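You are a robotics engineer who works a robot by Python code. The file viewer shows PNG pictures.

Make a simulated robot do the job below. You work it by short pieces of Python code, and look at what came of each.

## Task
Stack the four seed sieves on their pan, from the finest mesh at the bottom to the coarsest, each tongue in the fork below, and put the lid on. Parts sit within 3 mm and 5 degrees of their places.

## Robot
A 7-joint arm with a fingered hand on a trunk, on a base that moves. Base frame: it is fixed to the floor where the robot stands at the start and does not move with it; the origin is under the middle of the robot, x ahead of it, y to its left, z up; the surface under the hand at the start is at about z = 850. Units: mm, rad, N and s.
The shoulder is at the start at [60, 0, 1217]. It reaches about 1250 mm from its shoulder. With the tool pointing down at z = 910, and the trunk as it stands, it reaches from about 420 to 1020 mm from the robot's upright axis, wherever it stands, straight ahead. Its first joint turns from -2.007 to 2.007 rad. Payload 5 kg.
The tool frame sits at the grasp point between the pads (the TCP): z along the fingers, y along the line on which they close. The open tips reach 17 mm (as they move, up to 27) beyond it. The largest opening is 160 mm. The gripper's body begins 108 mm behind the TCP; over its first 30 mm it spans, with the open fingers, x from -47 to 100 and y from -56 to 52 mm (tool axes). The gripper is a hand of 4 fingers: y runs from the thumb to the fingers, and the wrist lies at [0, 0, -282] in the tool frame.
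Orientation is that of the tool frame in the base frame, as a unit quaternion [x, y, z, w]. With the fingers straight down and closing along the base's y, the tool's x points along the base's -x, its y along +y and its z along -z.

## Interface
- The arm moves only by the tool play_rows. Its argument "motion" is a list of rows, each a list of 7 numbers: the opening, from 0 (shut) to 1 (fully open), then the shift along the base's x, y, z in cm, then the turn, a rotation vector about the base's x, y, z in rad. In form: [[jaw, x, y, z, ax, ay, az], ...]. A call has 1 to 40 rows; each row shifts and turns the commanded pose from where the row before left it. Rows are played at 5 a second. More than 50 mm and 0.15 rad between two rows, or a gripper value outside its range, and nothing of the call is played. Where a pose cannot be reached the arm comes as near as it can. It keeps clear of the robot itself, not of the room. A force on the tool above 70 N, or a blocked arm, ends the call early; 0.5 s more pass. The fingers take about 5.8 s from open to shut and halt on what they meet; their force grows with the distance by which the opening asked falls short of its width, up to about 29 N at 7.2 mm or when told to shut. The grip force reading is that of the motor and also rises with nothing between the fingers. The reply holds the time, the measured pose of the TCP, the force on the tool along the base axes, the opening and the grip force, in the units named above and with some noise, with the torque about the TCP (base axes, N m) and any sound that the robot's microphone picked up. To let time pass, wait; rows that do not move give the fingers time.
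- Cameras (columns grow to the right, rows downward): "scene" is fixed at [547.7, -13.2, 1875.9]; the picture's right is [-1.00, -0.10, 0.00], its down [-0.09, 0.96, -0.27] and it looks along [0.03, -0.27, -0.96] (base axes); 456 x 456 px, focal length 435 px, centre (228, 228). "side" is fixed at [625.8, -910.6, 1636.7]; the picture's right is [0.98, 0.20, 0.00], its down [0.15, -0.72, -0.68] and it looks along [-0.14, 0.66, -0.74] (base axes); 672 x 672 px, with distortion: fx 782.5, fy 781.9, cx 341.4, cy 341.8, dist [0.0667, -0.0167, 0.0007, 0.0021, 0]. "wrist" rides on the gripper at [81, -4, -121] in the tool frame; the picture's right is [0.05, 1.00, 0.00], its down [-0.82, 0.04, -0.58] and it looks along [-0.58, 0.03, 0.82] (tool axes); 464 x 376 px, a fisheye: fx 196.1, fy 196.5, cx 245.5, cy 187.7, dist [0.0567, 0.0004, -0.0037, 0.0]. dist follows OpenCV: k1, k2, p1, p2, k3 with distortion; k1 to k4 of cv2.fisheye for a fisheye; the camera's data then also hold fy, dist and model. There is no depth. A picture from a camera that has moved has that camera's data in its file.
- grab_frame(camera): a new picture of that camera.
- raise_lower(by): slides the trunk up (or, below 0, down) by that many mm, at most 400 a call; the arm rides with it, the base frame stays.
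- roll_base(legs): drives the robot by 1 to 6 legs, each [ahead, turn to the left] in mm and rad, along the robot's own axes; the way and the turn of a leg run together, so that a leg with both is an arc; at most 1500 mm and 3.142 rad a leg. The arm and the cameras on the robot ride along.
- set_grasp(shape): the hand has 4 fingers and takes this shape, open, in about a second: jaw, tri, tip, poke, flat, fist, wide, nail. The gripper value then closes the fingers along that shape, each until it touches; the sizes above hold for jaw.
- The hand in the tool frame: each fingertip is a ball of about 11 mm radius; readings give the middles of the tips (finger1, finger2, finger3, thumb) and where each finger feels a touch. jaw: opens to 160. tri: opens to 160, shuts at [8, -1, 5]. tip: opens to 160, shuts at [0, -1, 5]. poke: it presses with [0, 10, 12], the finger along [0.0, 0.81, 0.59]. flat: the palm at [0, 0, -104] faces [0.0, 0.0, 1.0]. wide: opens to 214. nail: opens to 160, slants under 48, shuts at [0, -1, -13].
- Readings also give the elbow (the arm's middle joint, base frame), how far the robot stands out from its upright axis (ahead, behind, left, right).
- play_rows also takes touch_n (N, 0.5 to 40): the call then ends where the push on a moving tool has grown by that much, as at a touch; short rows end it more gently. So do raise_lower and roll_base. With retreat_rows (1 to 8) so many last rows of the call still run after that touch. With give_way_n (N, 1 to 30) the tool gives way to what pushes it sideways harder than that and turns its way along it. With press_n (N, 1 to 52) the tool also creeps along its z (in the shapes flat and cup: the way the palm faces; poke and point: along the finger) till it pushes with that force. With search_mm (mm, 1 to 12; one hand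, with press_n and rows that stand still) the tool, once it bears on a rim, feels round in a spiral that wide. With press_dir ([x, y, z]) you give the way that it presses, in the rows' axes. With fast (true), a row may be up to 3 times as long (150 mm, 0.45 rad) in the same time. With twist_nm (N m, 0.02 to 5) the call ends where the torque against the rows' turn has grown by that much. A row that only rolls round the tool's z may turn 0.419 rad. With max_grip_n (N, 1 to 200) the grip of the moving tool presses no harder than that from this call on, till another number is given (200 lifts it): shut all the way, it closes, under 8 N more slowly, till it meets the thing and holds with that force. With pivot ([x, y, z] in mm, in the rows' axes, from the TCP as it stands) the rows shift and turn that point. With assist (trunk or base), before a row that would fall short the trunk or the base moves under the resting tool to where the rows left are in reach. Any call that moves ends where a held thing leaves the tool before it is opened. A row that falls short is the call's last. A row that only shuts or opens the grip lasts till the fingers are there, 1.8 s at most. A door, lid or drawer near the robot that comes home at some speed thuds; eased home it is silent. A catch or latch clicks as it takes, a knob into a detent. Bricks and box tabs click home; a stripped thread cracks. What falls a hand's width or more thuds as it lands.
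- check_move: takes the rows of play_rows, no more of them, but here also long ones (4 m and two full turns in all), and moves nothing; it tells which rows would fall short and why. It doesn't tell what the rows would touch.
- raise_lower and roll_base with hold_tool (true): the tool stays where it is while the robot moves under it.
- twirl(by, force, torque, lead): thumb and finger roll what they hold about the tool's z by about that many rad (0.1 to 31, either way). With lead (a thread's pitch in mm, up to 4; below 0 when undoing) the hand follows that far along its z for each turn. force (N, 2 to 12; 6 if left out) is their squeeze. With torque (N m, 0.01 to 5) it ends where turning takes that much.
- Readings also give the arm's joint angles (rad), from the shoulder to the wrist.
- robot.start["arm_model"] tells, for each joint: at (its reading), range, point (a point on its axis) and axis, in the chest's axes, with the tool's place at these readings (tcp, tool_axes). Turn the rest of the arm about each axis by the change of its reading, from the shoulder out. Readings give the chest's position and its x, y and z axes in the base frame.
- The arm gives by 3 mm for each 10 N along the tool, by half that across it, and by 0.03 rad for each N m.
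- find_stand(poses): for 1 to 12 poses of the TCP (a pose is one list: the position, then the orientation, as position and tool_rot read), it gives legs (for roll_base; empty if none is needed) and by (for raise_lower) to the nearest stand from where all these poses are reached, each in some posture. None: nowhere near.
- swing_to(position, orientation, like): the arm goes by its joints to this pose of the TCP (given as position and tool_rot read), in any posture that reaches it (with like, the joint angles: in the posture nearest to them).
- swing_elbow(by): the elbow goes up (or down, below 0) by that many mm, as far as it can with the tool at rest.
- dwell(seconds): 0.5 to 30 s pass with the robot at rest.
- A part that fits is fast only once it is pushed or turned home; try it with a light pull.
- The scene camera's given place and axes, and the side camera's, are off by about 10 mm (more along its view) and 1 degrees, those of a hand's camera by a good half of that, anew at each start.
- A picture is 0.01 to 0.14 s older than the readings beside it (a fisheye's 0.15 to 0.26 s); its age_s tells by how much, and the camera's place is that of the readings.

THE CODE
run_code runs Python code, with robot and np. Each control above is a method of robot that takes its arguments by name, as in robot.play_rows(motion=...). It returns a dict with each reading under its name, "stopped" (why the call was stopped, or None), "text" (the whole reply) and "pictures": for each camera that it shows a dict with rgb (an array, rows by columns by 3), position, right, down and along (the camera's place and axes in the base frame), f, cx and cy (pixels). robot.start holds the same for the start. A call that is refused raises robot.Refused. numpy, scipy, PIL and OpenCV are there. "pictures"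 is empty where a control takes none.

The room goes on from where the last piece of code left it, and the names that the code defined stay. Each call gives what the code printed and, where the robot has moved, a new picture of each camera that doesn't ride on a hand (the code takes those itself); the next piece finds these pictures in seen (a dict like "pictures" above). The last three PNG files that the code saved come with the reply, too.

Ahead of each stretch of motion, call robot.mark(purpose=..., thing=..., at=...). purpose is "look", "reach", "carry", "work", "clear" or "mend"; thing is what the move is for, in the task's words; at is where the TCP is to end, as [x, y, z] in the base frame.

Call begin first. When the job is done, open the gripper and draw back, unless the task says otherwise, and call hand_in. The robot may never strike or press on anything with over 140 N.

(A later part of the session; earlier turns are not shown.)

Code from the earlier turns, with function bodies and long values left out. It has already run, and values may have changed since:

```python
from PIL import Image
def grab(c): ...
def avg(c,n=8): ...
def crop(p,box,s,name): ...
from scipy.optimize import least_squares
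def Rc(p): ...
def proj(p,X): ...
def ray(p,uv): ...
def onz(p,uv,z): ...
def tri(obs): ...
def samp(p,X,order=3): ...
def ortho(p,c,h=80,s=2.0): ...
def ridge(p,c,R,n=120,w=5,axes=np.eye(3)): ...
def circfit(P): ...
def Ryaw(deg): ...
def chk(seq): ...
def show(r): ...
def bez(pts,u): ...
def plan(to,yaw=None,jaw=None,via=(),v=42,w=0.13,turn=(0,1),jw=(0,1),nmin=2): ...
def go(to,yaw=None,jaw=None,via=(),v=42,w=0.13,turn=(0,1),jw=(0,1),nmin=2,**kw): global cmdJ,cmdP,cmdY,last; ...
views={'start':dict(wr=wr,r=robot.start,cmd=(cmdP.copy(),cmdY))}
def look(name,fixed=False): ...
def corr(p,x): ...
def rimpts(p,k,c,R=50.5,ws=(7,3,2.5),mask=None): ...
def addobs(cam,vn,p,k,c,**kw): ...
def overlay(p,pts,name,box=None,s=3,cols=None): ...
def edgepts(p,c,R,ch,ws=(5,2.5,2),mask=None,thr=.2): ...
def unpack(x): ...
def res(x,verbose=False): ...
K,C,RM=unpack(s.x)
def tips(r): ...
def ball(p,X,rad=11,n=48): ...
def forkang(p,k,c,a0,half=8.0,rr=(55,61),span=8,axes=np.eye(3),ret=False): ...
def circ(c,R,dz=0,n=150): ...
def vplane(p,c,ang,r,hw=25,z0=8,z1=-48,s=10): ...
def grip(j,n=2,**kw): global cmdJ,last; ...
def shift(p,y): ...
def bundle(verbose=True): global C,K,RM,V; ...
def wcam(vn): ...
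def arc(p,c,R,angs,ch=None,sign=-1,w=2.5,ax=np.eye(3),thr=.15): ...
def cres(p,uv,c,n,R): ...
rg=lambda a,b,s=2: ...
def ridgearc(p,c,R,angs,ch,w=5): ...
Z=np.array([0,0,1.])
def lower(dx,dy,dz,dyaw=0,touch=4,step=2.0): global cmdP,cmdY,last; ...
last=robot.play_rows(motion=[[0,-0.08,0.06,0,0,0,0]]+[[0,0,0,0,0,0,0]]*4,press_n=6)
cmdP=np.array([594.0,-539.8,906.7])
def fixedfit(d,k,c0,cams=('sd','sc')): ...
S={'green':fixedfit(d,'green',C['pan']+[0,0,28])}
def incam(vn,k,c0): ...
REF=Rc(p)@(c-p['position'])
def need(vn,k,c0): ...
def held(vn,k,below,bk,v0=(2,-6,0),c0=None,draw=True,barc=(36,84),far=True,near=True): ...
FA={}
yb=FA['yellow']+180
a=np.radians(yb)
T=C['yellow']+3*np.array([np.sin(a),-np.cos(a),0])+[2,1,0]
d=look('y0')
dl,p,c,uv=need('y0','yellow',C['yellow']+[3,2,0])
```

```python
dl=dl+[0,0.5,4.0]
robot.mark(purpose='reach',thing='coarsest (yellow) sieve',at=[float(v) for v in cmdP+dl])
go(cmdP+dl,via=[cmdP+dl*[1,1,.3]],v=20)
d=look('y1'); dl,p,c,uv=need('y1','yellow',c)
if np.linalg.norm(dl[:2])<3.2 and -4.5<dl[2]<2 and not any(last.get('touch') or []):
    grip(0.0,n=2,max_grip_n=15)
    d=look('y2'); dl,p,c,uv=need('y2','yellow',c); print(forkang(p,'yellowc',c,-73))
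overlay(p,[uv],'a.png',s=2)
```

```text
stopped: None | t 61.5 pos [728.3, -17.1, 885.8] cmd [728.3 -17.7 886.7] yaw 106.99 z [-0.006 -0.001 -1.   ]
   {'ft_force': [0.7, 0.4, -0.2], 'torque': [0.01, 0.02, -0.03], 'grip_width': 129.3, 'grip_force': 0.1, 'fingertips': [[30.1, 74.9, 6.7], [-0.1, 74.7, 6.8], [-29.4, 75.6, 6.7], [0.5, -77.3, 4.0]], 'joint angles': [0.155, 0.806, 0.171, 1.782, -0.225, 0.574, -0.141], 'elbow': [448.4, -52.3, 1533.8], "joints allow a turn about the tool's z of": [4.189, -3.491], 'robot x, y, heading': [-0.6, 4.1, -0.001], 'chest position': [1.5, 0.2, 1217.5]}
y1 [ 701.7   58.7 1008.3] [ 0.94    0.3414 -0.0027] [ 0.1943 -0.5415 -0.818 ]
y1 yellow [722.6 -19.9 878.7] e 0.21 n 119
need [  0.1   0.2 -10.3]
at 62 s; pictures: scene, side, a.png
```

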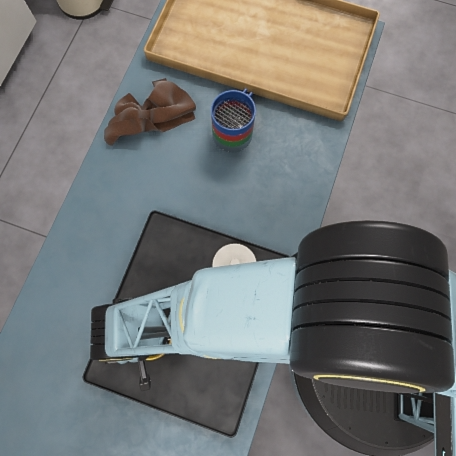

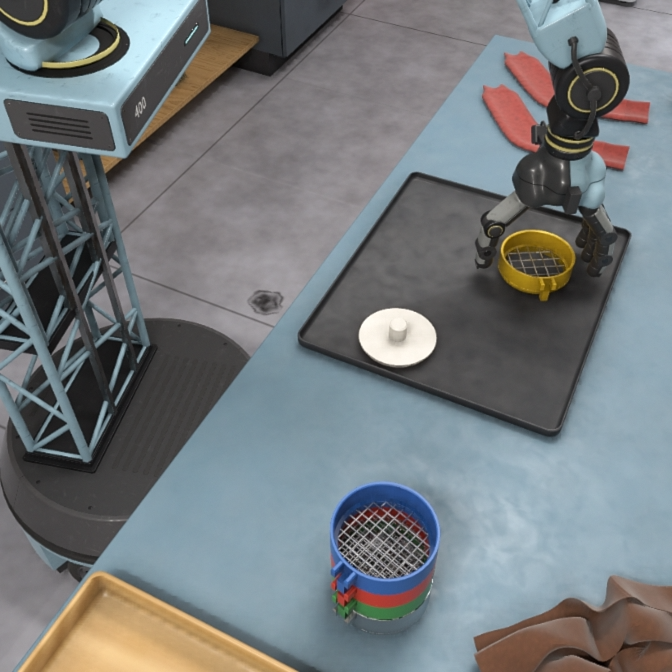

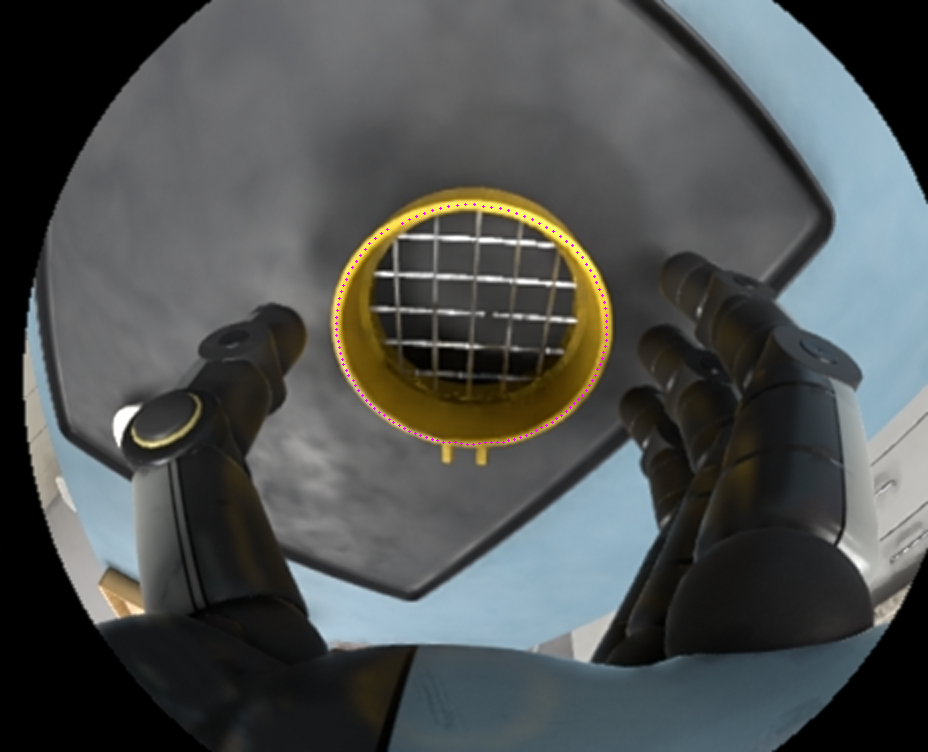

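```python
d=look('y1'); dl,p,c,uv=need('y1','yellow',c)
if dl[2]<-4.5:
    go(cmdP+[0,0,dl[2]+2.5],jaw=0.74,v=8)
    d=look('y1b'); dl,p,c,uv=need('y1b','yellow',c)
if np.linalg.norm(dl[:2])<3.2 and -4.5<dl[2]<2.5 and not any(last.get('touch') or []):
    grip(0.0,n=2,max_grip_n=15)
    d=look('y2'); dl,p,c,uv=need('y2','yellow',c); print(forkang(p,'yellowc',c,-73))
overlay(p,[uv],'a.png',s=2)
```

```text
y1 [ 701.7   58.7 1008.3] [ 0.94    0.3414 -0.0027] [ 0.1943 -0.5415 -0.818 ]
y1 yellow [722.6 -19.9 878.7] e 0.22 n 119
need [  0.1   0.2 -10.3]
stopped: None | t 62.4 pos [728.7, -17.7, 876.3] cmd [728.3 -17.7 878.9] yaw 106.99 z [-0.003 -0.    -1.   ]
   {'ft_force': [-0.2, -0.5, 0.1], 'torque': [0.02, 0.0, -0.03], 'grip_width': 122.9, 'grip_force': 5.4, 'fingertips': [[29.6, 69.7, 6.6], [0.2, 69.8, 6.3], [-29.5, 71.7, 7.3], [0.3, -71.9, 4.6]], 'joint angles': [0.152, 0.822, 0.168, 1.78, -0.229, 0.56, -0.14], 'elbow': [453.6, -51.4, 1526.5], "joints allow a turn about the tool's z of": [4.189, -3.491], 'robot x, y, heading': [-0.6, 4.1, -0.001], 'chest position': [1.4, 0.1, 1217.4]}
y1b [700.4  59.1 999. ] [ 0.9402  0.3408 -0.    ] [ 0.1965 -0.5424 -0.8168]
y1b yellow [721.5 -19.4 885.3] e 0.17 n 111
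need [-0.   0.4  5.5]
at 62 s; pictures: scene, side, a.png
```

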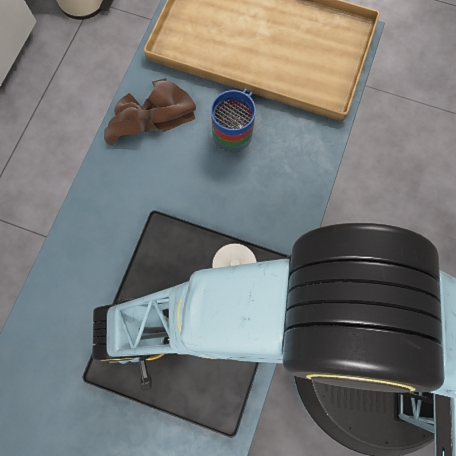

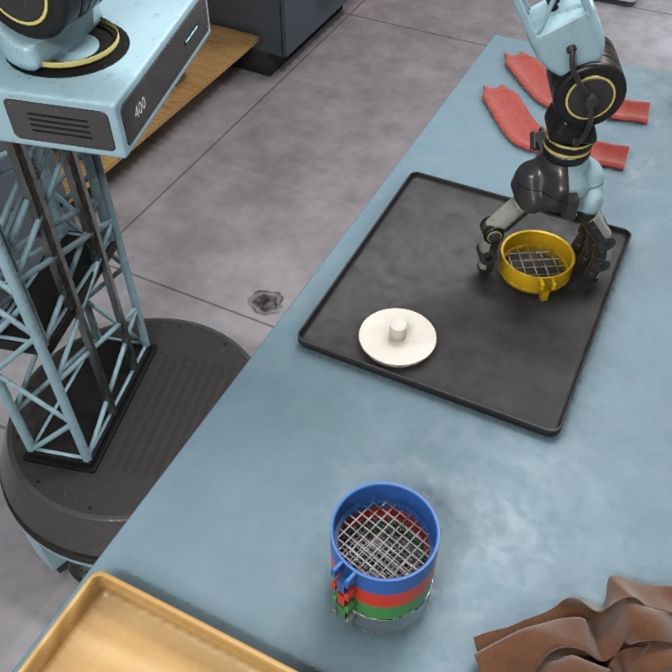

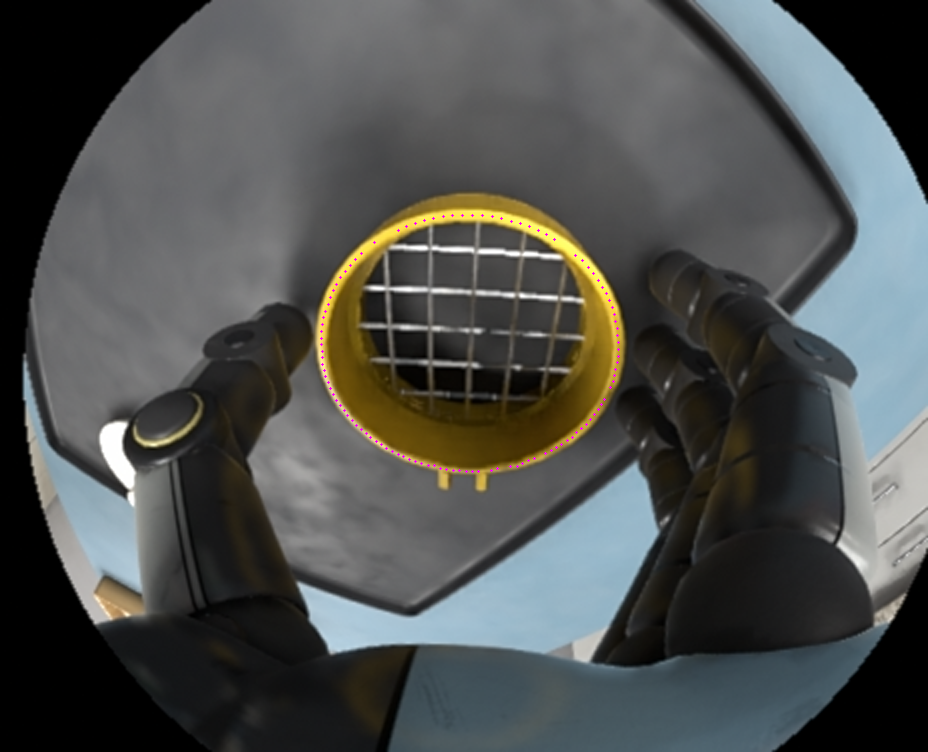

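```python
grip(0.0,n=2,max_grip_n=15)
d=look('y2'); dl,p,c,uv=need('y2','yellow',c); fy=forkang(p,'yellowc',c,-73); print(fy)
overlay(p,[uv],'a.png',s=2); crop(d['sd'],(465,190,625,320),6,'b.png')
```

```text
stopped: None | t 64.9 pos [728.5, -17.7, 876.3] cmd [728.3 -17.7 878.9] yaw 106.99 z [-0.003 -0.    -1.   ]
   {'ft_force': [0.5, -0.4, 0.3], 'mean force': [0.01, -0.05, 0.15], 'torque': [0.04, -0.03, 0.03], 'grip_width': 89.4, 'grip_force': 15.3, 'fingertips': [[29.8, 48.4, 5.7], [-0.9, 59.6, 6.9], [-30.2, 49.2, 6.3], [-0.2, -63.4, 3.9]], 'touch': [[27.0, 42.2, 5.6], [-1.6, 50.6, 6.3], [-27.3, 43.1, 6.4], [-0.4, -54.7, 3.1]], 'joint angles': [0.152, 0.82, 0.168, 1.78, -0.229, 0.56, -0.14], 'elbow': [453.6, -51.4, 1526.5], "joints allow a turn about the tool's z of": [4.189, -3.491], 'robot x, y, heading': [-0.6, 4.1, -0.001], 'chest position': [1.4, 0.1, 1217.4]}
y2 [700.2  59.  999. ] [0.9402 0.3407 0.0003] [ 0.1968 -0.5424 -0.8168]
y2 yellow [720.6 -19.8 886.9] e 0.24 n 115
need [-0.7  0.1  7.1]
-73.2
at 65 s; pictures: scene, side, a.png, b.png
```

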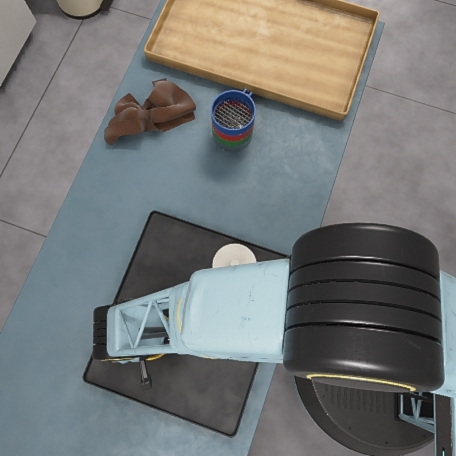

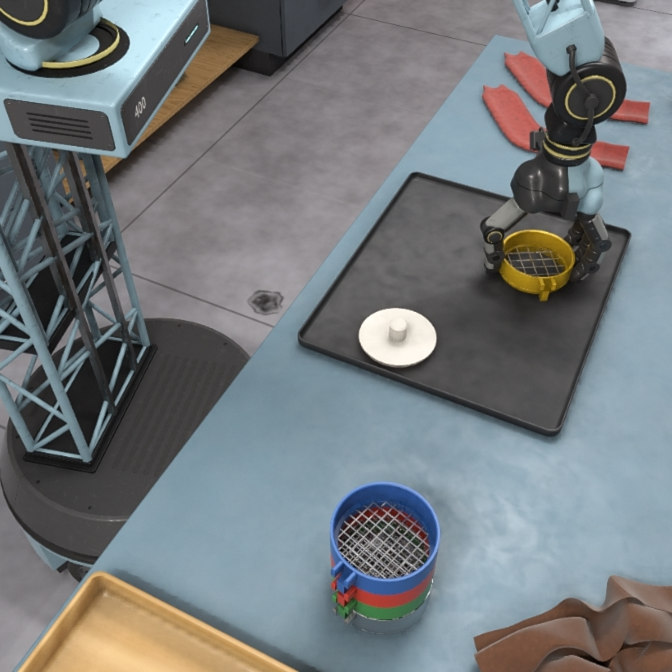

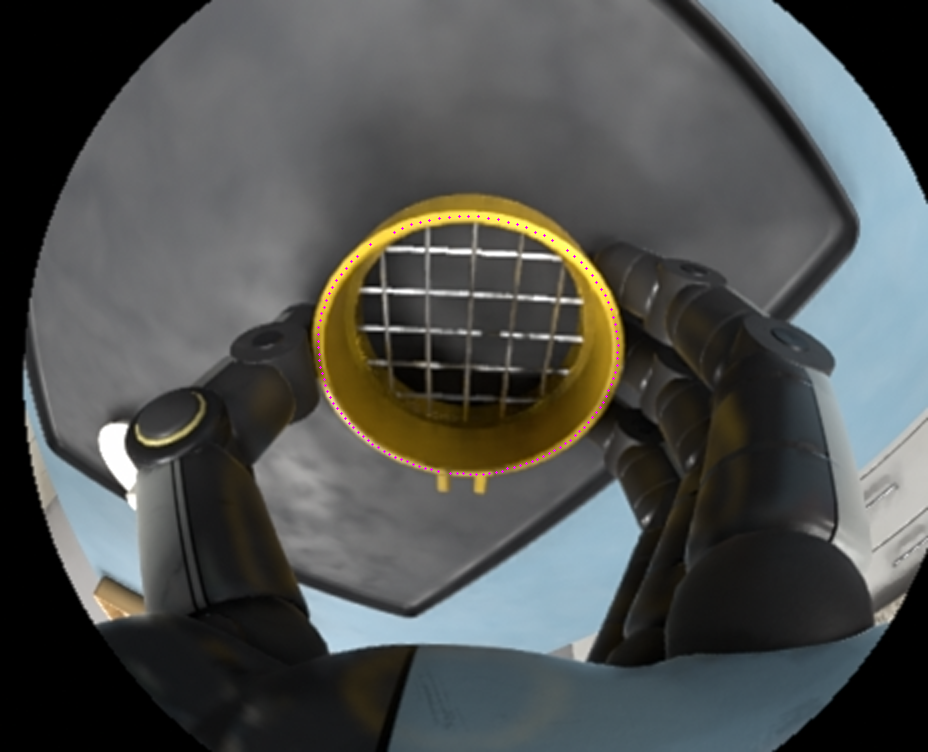

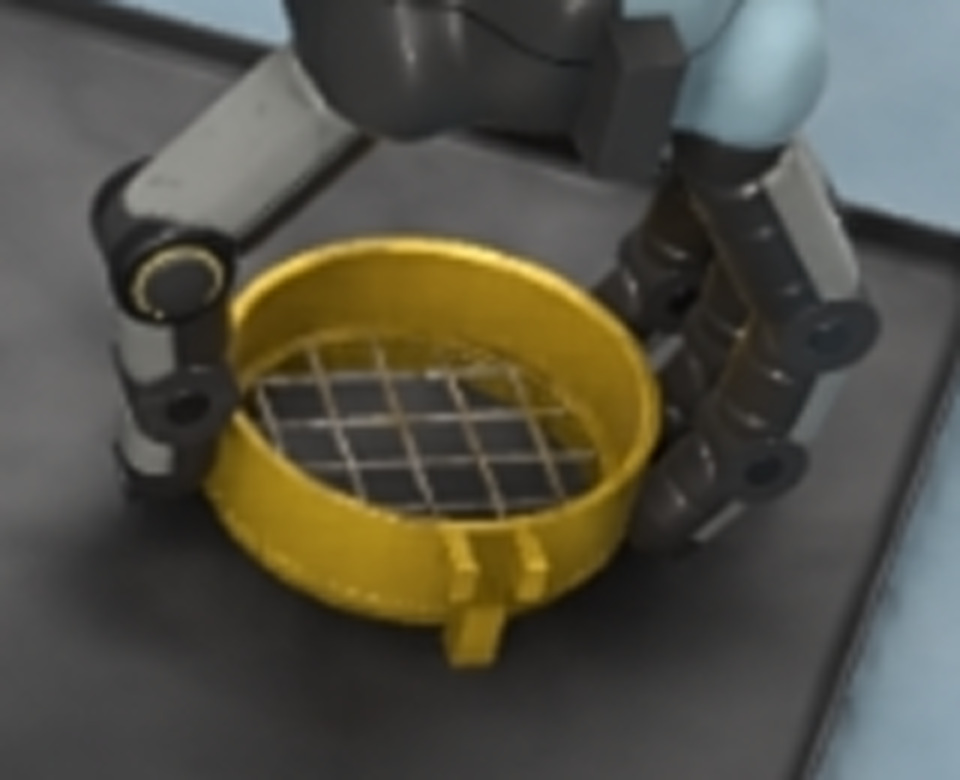

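```python
robot.mark(purpose='carry',thing='coarsest (yellow) sieve',at=[595,-541,984])
via=[cmdP+[0,0,130],cmdP+[0,0,170],(594,-541,1060),(594,-541,1045)]
print(plan((594.0,-541,1005),via=via)[3].round(0).tolist())
go((594.0,-541,1005),yaw=59.9,via=via,turn=(0.08,0.95))
last=robot.dwell(seconds=0.5); show(last)
d=look('y3'); c0=np.array(last['position'])+[-4.5,-2.5,9.5]
held('y3','yellow',S['blue'],'blue',far=False,near=False,c0=c0,v0=(3,-4,-1)); off,fa=held('y3','yellow',S['blue'],'blue',c0=c0,v0=(3,-4,-1))
```

```text
[[728.0, -18.0, 879.0], [728.0, -18.0, 889.0], [728.0, -19.0, 912.0], [726.0, -27.0, 949.0], [719.0, -52.0, 981.0], [710.0, -88.0, 1001.0], [700.0, -126.0, 1014.0], [690.0, -166.0, 1024.0], [680.0, -206.0, 1031.0], [670.0, -246.0, 1036.0], [659.0, -286.0, 1039.0], [649.0, -327.0, 1042.0], [639.0, -367.0, 1043.0], [628.0, -408.0, 1044.0], [618.0, -449.0, 1042.0], [607.0, -489.0, 1039.0], [598.0, -524.0, 1031.0], [594.0, -540.0, 1015.0], [594.0, -541.0, 1005.0]]
stopped: None | t 69.0 pos [594.9, -540.9, 1004.2] cmd [ 594. -541. 1005.] yaw 60.26 z [-0.001 -0.003 -1.   ]
   {'ft_force': [0.7, 0.4, -0.2], 'torque': [0.0, -0.02, 0.0], 'grip_width': 89.4, 'grip_force': 14.8, 'fingertips': [[29.8, 48.4, 5.7], [0.1, 58.4, 5.8], [-30.2, 49.2, 6.3], [-0.2, -63.4, 3.9]], 'touch': [[27.3, 41.5, 6.0], [-2.3, 49.9, 5.6], [-27.1, 43.4, 6.9], [-0.5, -54.4, 3.0]], 'joint angles': [0.782, 0.771, -0.012, 1.492, 0.005, 0.878, -0.276], 'elbow': [329.7, -266.7, 1544.9], "joints allow a turn about the tool's z of": [3.84, -3.316], 'robot x, y, heading': [-0.6, 4.1, -0.001], 'chest position': [1.3, -0.1, 1217.6]}
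stopped: None | t 69.5 pos [594.9, -541.2, 1003.9] cmd [ 594. -541. 1005.] yaw 60.26 z [-0.002 -0.004 -1.   ]
   {'ft_force': [0.5, 0.6, -0.9], 'mean force': [-0.21, -0.14, -0.79], 'torque': [0.03, 0.0, 0.01], 'grip_width': 89.4, 'grip_force': 14.5, 'fingertips': [[29.8, 48.4, 5.7], [0.1, 58.4, 5.8], [-30.2, 49.2, 6.3], [-0.2, -63.4, 3.9]], 'touch': [[27.1, 42.3, 5.5], [-1.1, 49.1, 6.6], [-27.1, 42.6, 6.1], [0.0, -53.9, 2.9]], 'joint angles': [0.782, 0.771, -0.012, 1.492, 0.005, 0.876, -0.276], 'elbow': [329.7, -266.7, 1544.9], 'robot x, y, heading': [-0.6, 4.1, -0.001], 'chest position': [1.3, -0.1, 1217.6]}
y3 [ 631.4 -469.  1124.7] [ 0.8934 -0.4495  0.0008] [-0.261  -0.52   -0.8133]
centre [ 591.4  -543.3  1013.19] tilt deg [1.22 0.61] view [ 2.8527 -4.3771 -0.2493  0.0003 -0.0002  0.    ] H,b [29.47 -0.16] [(98, 0.15), (25, 0.25), (36, -0.25), (36, 0.04), (17, -0.05), (12, 0.05), (18, -0.25), (21, 0.44)]
from seat [ 0.68  0.73 19.6 ] fork [-119.7, -119.8]
centre [ 591.5  -543.36 1012.35] tilt deg [0.98 0.64] view [ 2.9811 -4.4993 -0.7102  0.0001 -0.0004  0.    ] H,b [28.06  0.12] [(97, -0.01), (25, 0.41), (36, -0.31), (36, -0.03), (17, -0.13), (12, -0.01), (18, -0.39), (21, 0.48), (25, 0.28), (30, 0.19)]
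from seat [ 0.77  0.55 18.77] fork [-119.6, -120.2]
at 69 s; pictures: scene, side, a.png, b.png
```

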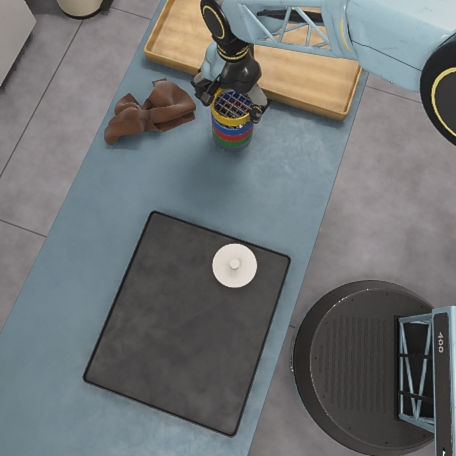

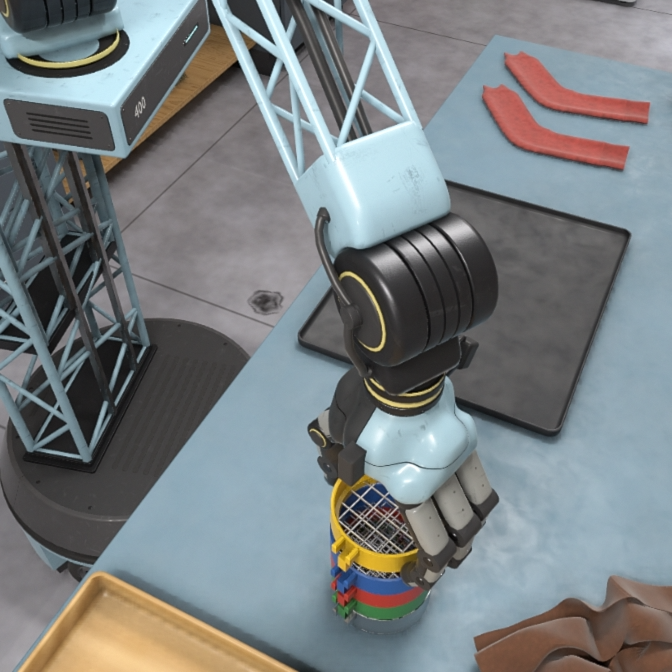

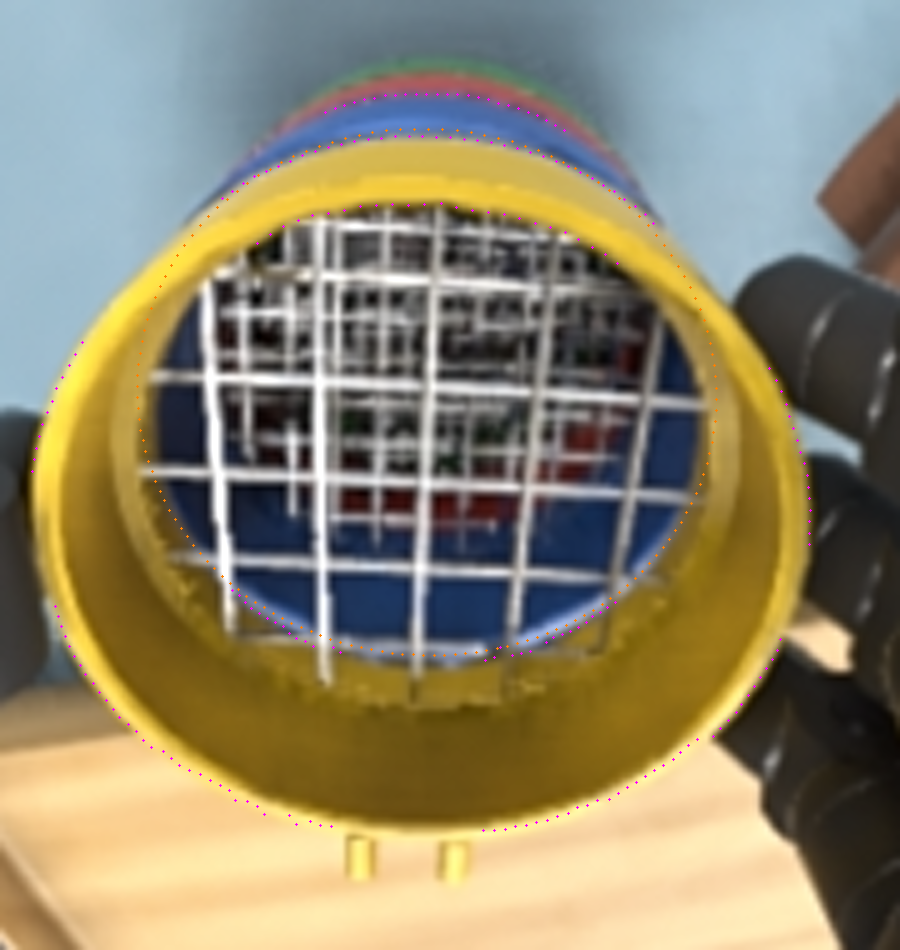

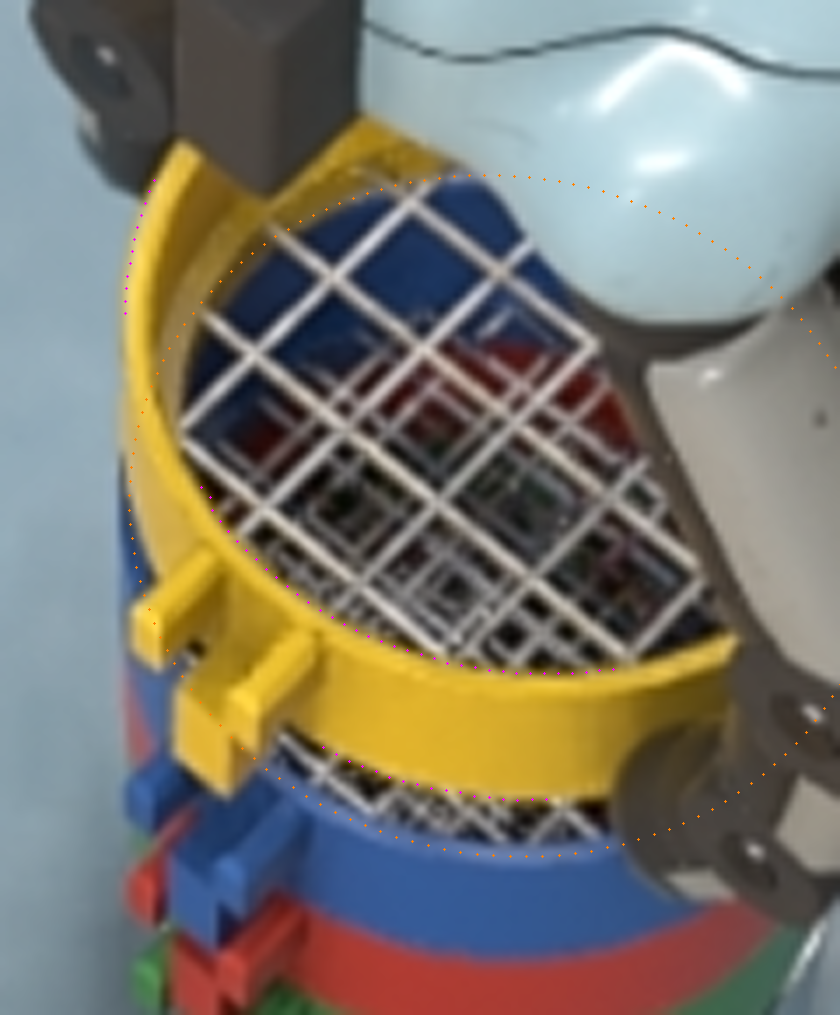

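```python
lower(-0.4,-0.3,24,dyaw=-0.3,touch=5,step=2.5)
d=look('y4'); off,fa=held('y4','yellow',S['blue'],'blue',far=False,near=False,c0=np.array(last['position'])+[-4.5,-2.5,9.5],v0=(3,-4,-1))
ps=corr(views['y1b']['sd'],K['sd']); pc=corr(d['sc'],K['sc'])
U=[(p,edgepts(p,C['lid']+[3,4,0],52,[1,1,1],ws=(6,3,2))[0]) for p in(ps,pc)]
s=least_squares(lambda x:np.concatenate([cres(p,uv,x[:3],Z,x[3]) for p,uv in U]),[*C['lid'],52]); print('lid',s.x); L=s.x[:3]
a=np.degrees(np.arctan2(*(ps['position']-L)[1::-1]))
pw=corr(views['r3']['wr'],K['wr']); cl=edgepts(pw,L+[5,4,0],52,[1,1,1],ws=(8,3,2))[1]; a2=np.degrees(np.arctan2(*(pw['position']-cl)[1::-1]))
Image.fromarray(np.hstack([vplane(ps,L+[0,0,30],a,0,hw=25,z0=10,z1=-50),vplane(pw,cl+[0,0,30],a2,0,hw=25,z0=10,z1=-50),vplane(ps,L+[0,0,30],a,52,hw=25,z0=10,z1=-50)])).save('c.png')
```

```text
stopped: stopped in row 10: the force on the tool changed by as much as was asked; the commanded pose now lies on the row's line, as far along as the tool got | t 72.2 pos [594.6, -543.3, 985.6] cmd [ 593.6 -541.3  985.6] yaw 59.74 z [ 0.004 -0.007 -1.   ]
   {'ft_force': [0.1, 0.1, 1.4], 'torque': [-0.02, -0.06, 0.01], 'grip_width': 88.8, 'grip_force': 14.7, 'fingertips': [[29.8, 48.4, 5.7], [0.1, 58.4, 5.8], [-30.2, 49.2, 6.3], [-0.2, -63.4, 3.9]], 'touch': [[26.8, 41.4, 6.4], [0.1, 49.6, 6.1], [-27.0, 43.3, 6.2], [0.3, -54.0, 3.4]], 'joint angles': [0.784, 0.792, -0.012, 1.501, 0.009, 0.843, -0.272], 'elbow': [335.1, -271.2, 1537.2], "joints allow a turn about the tool's z of": [3.84, -3.316], 'robot x, y, heading': [-0.6, 4.1, -0.001], 'chest position': [1.3, -0.1, 1217.5], 'stopped in row 10': "the force on the tool changed by as much as was asked; the commanded pose now lies on the row's line, as far along as the tool got"}
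y4 [ 631.2 -469.3 1105.8] [ 0.8892 -0.4576  0.0047] [-0.2625 -0.5184 -0.8139]
centre [ 590.44 -544.41  993.88] tilt deg [1.04 0.29] view [ 2.4373 -5.5133 -0.3266 -0.0002 -0.0002  0.    ] H,b [28.02 -0.  ] [(98, 0.1), (25, 0.08), (36, -0.18), (36, -0.01), (17, 0.1), (12, -0.14), (18, -0.02), (21, 0.12)]
from seat [-0.13 -0.47  0.3 ] fork [-120.2, -120.3]
lid [ 551.3336 -197.4759  860.1084   52.3989]
at 72 s; pictures: scene, side, a.png, b.png, c.png
```

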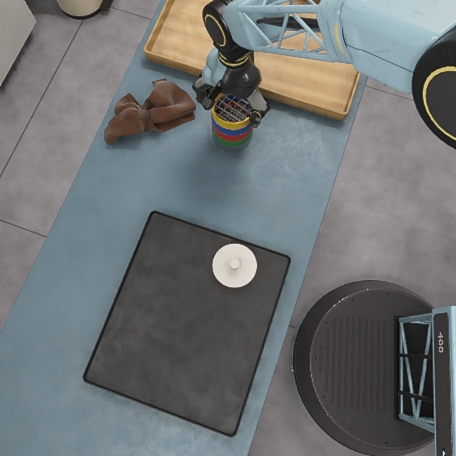

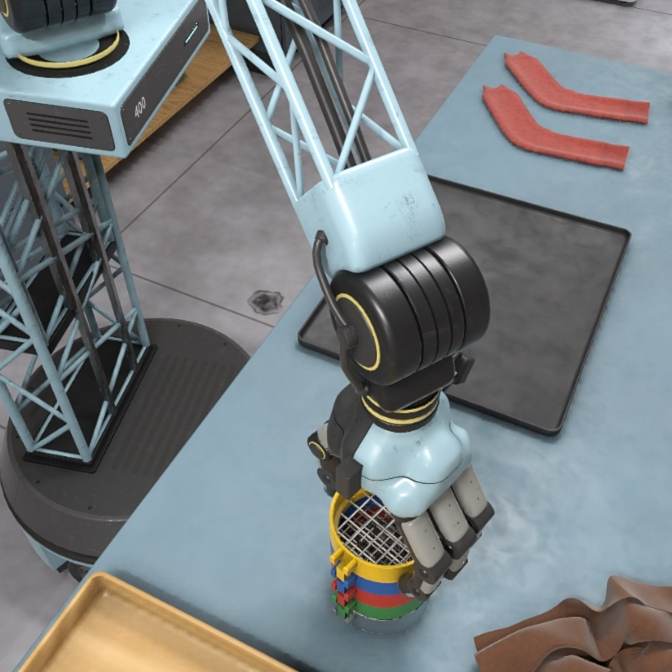

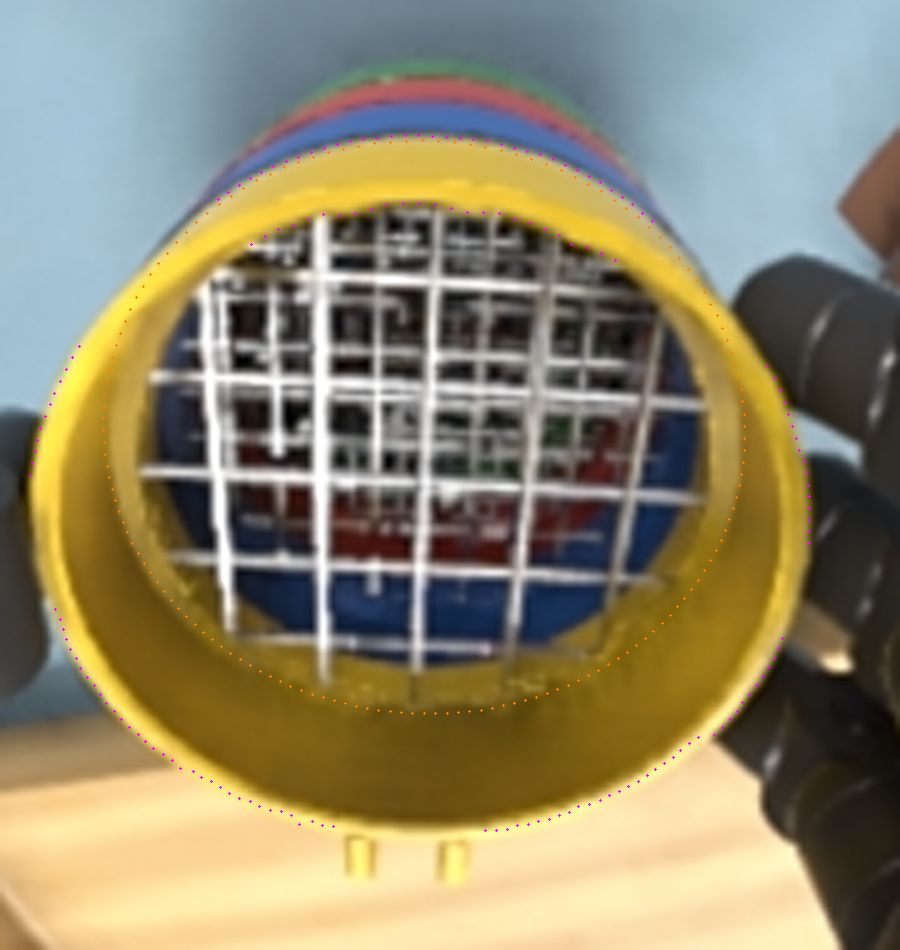

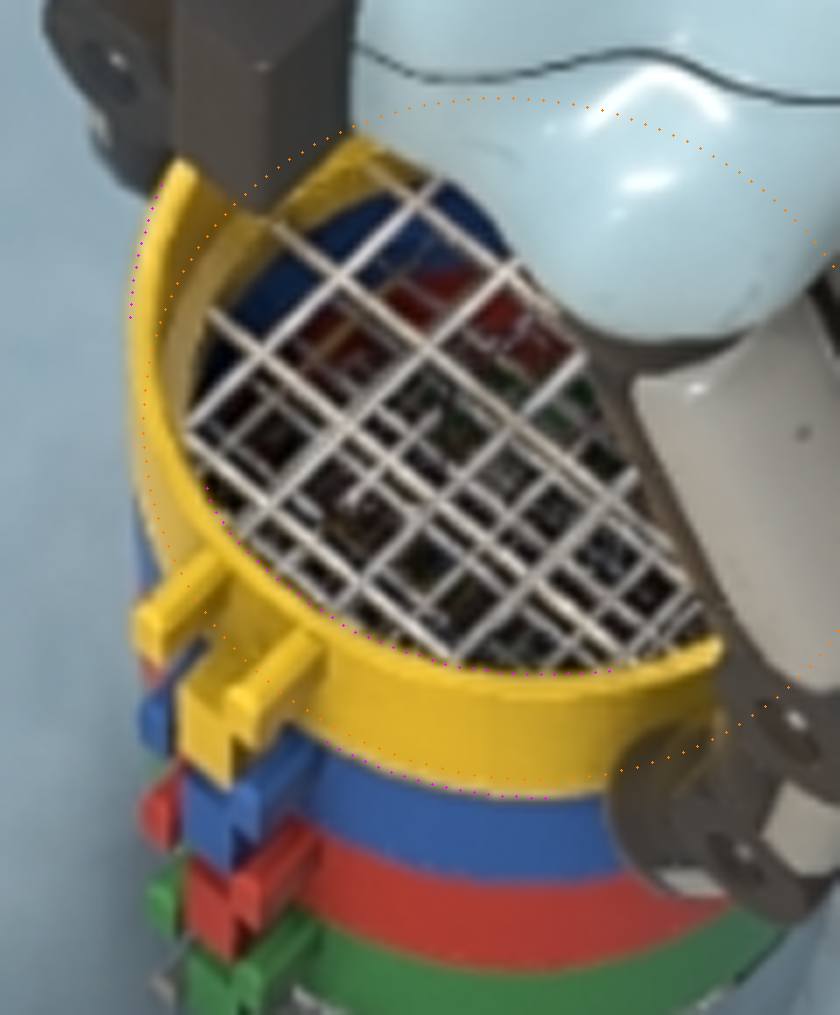

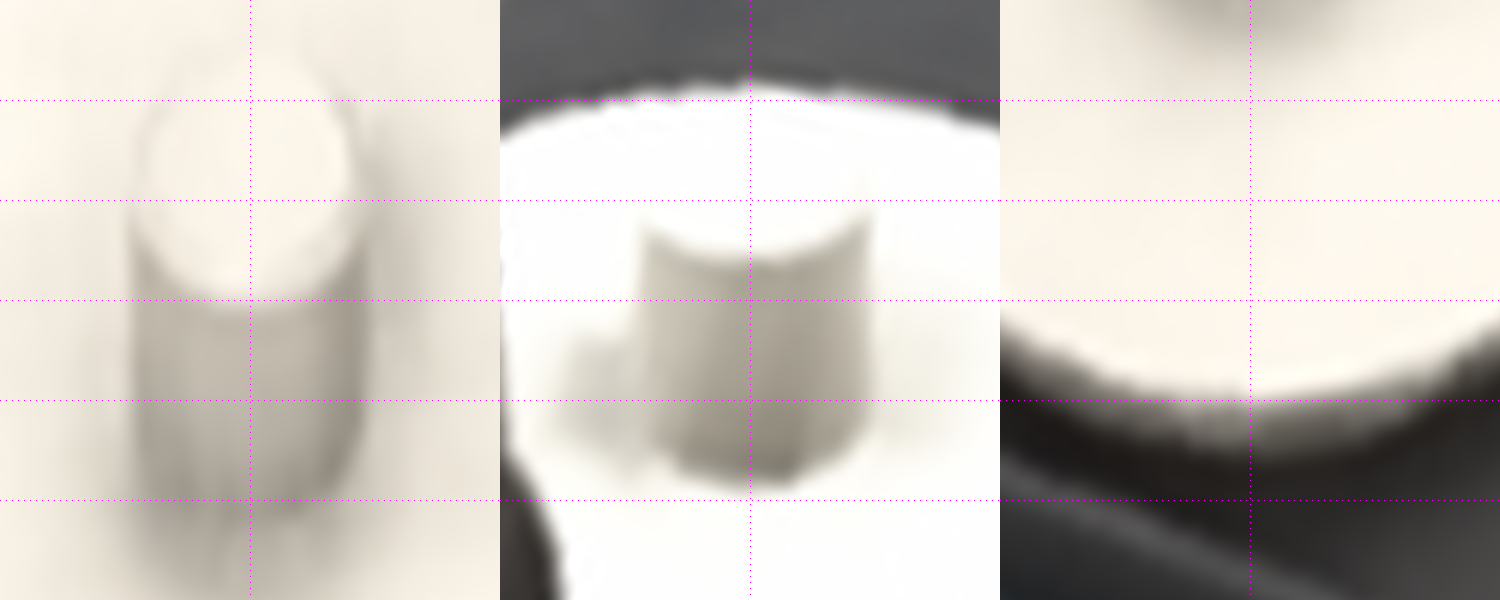

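```python
cmdP[2]=986.5
robot.mark(purpose='clear',thing='coarsest (yellow) sieve',at=[594,-541,1035])
grip(0.80,n=1)
T=np.array([555.5,-196.5,886.])
robot.mark(purpose='reach',thing='lid',at=[float(v) for v in T])
go(T+[0,0,32],jaw=0.30,via=[(594,-541,1075),(594,-541,1085),T+[0,0,150],T+[0,0,90]],jw=(0.25,0.85),v=34)
last=robot.dwell(seconds=0.5); show(last)
d=look('l0')
def lidcam(vn,c0,mask=None):
    p=corr(views[vn]['wr'],K['wr']); c=np.array(c0,float)
    for ws in((9,4,2),(2.5,2)):
        uv,c,R,e=edgepts(p,c,52,[1,1,1],ws=ws,mask=mask); c=p['position']+(c-p['position'])*52.3/R
    dl=c-(p['position']+Rc(p).T@REF); print('lid',c.round(1),e,len(uv),'need',dl.round(1)); return dl,p,c,uv
dl,p,c,uv=lidcam('l0',L+[0,4,0])
overlay(p,[uv]+[ball(p,X) for X in tips(last)],'a.png',(100,40,400,280),4)
S['yellow']=fixedfit(d,'yellow',S['blue']+[0,0,28])
crop(d['sd'],(315,455,450,645),6,'b.png')
```

```text
stopped: None | t 73.9 pos [594.4, -541.9, 983.7] cmd [ 593.6 -541.3  986.5] yaw 59.84 z [ 0.001  0.003 -1.   ]
   {'ft_force': [0.5, -0.6, -0.3], 'mean force': [0.14, 0.02, 0.59], 'torque': [-0.02, 0.02, 0.01], 'grip_width': 128.2, 'grip_force': 0.1, 'fingertips': [[30.3, 74.2, 6.7], [-0.2, 74.6, 6.1], [-29.7, 73.8, 7.3], [-0.5, -77.2, 4.4]], 'joint angles': [0.787, 0.794, -0.009, 1.497, 0.014, 0.852, -0.276], 'elbow': [327.6, -271.9, 1536.9], "joints allow a turn about the tool's z of": [3.84, -3.316], 'robot x, y, heading': [-0.6, 4.1, -0.001], 'chest position': [1.3, -0.1, 1217.6]}
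stopped: None | t 77.6 pos [556.6, -197.6, 914.8] cmd [ 555.5 -196.5  918. ] yaw 59.75 z [ 0.  0. -1.]
   {'ft_force': [-0.1, 0.5, 0.6], 'torque': [0.01, 0.01, -0.01], 'grip_width': 46.9, 'grip_force': 0.0, 'fingertips': [[30.5, 34.8, 6.6], [0.1, 34.0, 5.6], [-29.9, 35.5, 6.2], [0.1, -35.0, 4.6]], 'joint angles': [0.372, 0.6, -0.01, 2.149, 0.016, 0.393, 0.134], 'elbow': [355.9, -115.6, 1607.4], "joints allow a turn about the tool's z of": [3.84, -4.189], 'robot x, y, heading': [-0.6, 4.1, -0.001], 'chest position': [1.2, 0.1, 1217.6]}
stopped: None | t 78.1 pos [556.7, -197.8, 915.0] cmd [ 555.5 -196.5  918. ] yaw 59.75 z [ 0.  0. -1.]
   {'ft_force': [-0.1, 0.0, 0.4], 'mean force': [-0.2, 0.14, 0.06], 'torque': [0.0, -0.01, 0.0], 'grip_width': 48.6, 'grip_force': 0.0, 'fingertips': [[29.9, 36.1, 7.3], [-0.4, 35.3, 6.0], [-29.9, 35.5, 6.2], [0.1, -36.7, 5.0]], 'joint angles': [0.372, 0.6, -0.009, 2.149, 0.016, 0.393, 0.133], 'elbow': [357.3, -117.8, 1605.8], 'robot x, y, heading': [-0.6, 4.1, -0.001], 'chest position': [1.3, 0.1, 1217.6]}
l0 [ 593.2 -126.1 1036. ] [ 0.8886 -0.4588  0.0007] [-0.2641 -0.5126 -0.817 ]
lid [ 550.9 -193.5  860. ] 0.13753534701945114 101 need [  1.2   1.7 -56.7]
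yellow fixed cams [ 590.16 -543.57  993.47   50.42] [117, 118] fork [-120.6, -120.4]
at 78 s; pictures: scene, side, a.png, b.png
```

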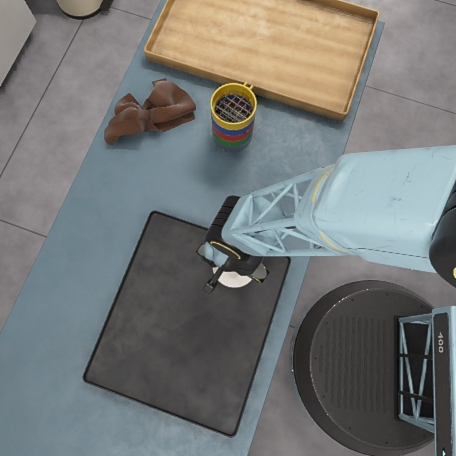

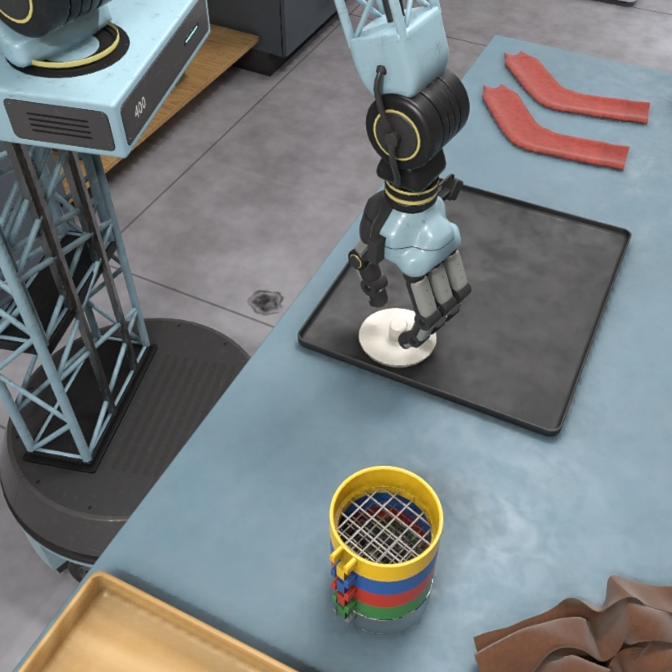

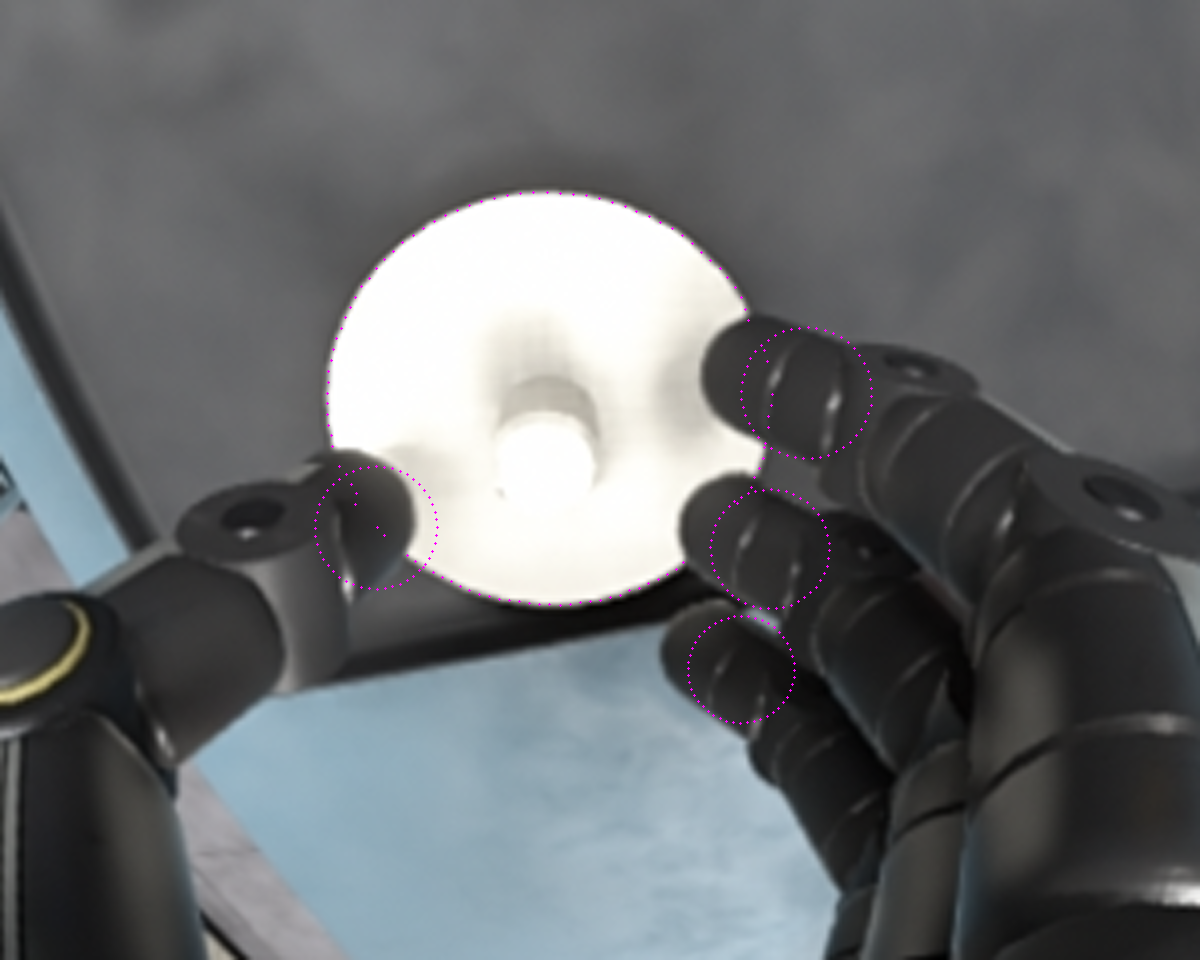

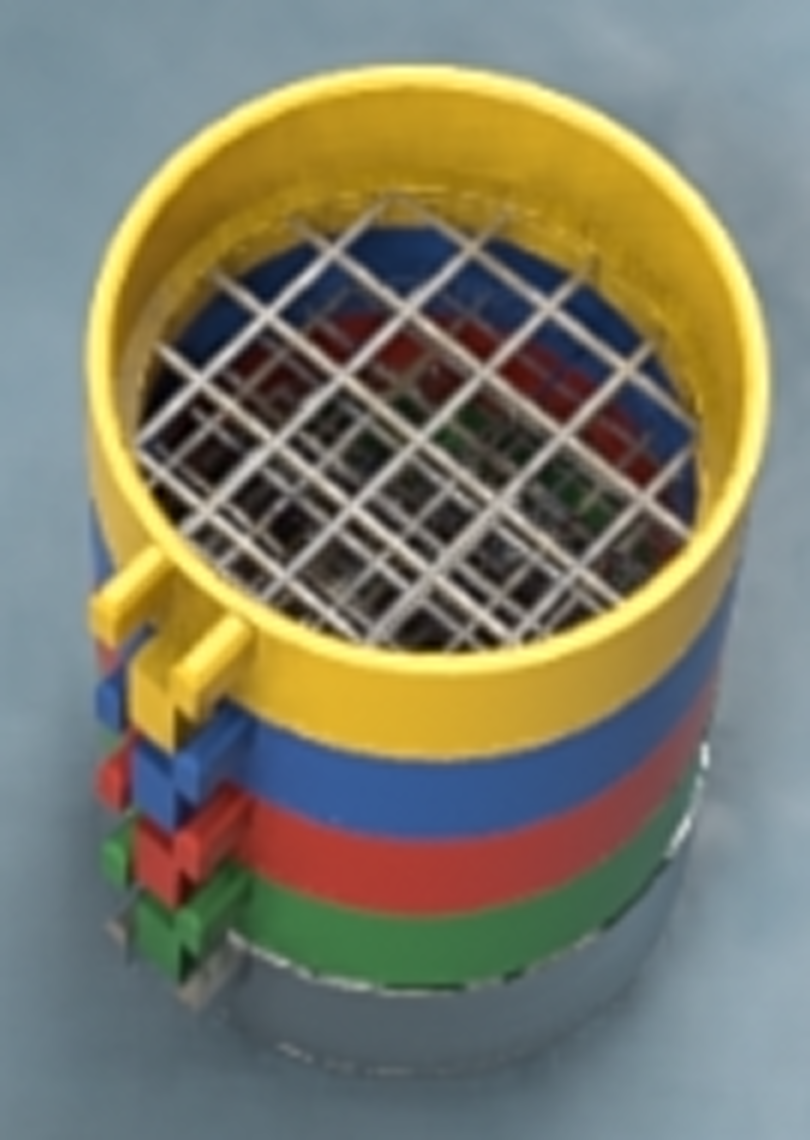

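```python
dl=np.array([1.0,1.8,-30.5])
go(cmdP+dl,via=[cmdP+dl*[1,1,.3]],jaw=0.24,v=12,touch_n=2.5)
if not last['stopped'] and not any(last.get('touch') or []):
    grip(0.0,n=2,max_grip_n=15)
d=look('l1'); dl,p,c,uv=lidcam('l1',c)
overlay(p,[uv],'a.png',(100,40,400,280),4); crop(d['sd'],(340,260,480,380),7,'b.png')
```

```text
stopped: None | t 79.7 pos [556.5, -194.3, 885.2] cmd [ 556.5 -194.7  887.5] yaw 59.75 z [ 0.  0. -1.]
   {'ft_force': [-0.6, -0.4, -0.2], 'torque': [0.03, 0.01, 0.05], 'grip_width': 39.0, 'grip_force': 0.1, 'fingertips': [[30.3, 28.4, 5.2], [-0.3, 30.5, 6.0], [-30.1, 30.5, 6.2], [0.0, -31.8, 4.5]], 'joint angles': [0.368, 0.658, -0.009, 2.143, 0.017, 0.34, 0.136], 'elbow': [375.4, -120.7, 1585.6], "joints allow a turn about the tool's z of": [3.84, -4.189], 'robot x, y, heading': [-0.6, 4.1, -0.001], 'chest position': [1.4, 0.0, 1217.6]}
stopped: None | t 82.3 pos [556.7, -195.9, 885.7] cmd [ 556.5 -194.7  887.5] yaw 59.75 z [ 0.004 -0.002 -1.   ]
   {'ft_force': [0.1, 0.6, 0.4], 'mean force': [0.0, 0.12, 0.36], 'torque': [-0.07, -0.06, 0.03], 'grip_width': 10.0, 'grip_force': 14.8, 'fingertips': [[29.8, 3.4, 4.0], [-0.5, 24.0, 6.5], [-30.0, 1.3, 3.4], [0.2, -18.0, 3.3]], 'touch': [None, [-1.6, 15.5, 6.5], None, [-1.2, -7.9, 2.9]], 'joint angles': [0.367, 0.656, -0.009, 2.145, 0.017, 0.337, 0.136], 'elbow': [379.9, -121.1, 1587.2], "joints allow a turn about the tool's z of": [3.84, -4.189], 'robot x, y, heading': [-0.6, 4.1, -0.001], 'chest position': [1.3, 0.1, 1217.6]}
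l1 [ 593.6 -123.3 1007.9] [ 0.8884 -0.4591  0.0033] [-0.2625 -0.5137 -0.8168]
lid [ 554.7 -195.8  863.8] 0.22670871696701766 64 need [  4.4  -3.3 -24.8]
at 82 s; pictures: scene, side, a.png, b.png
```

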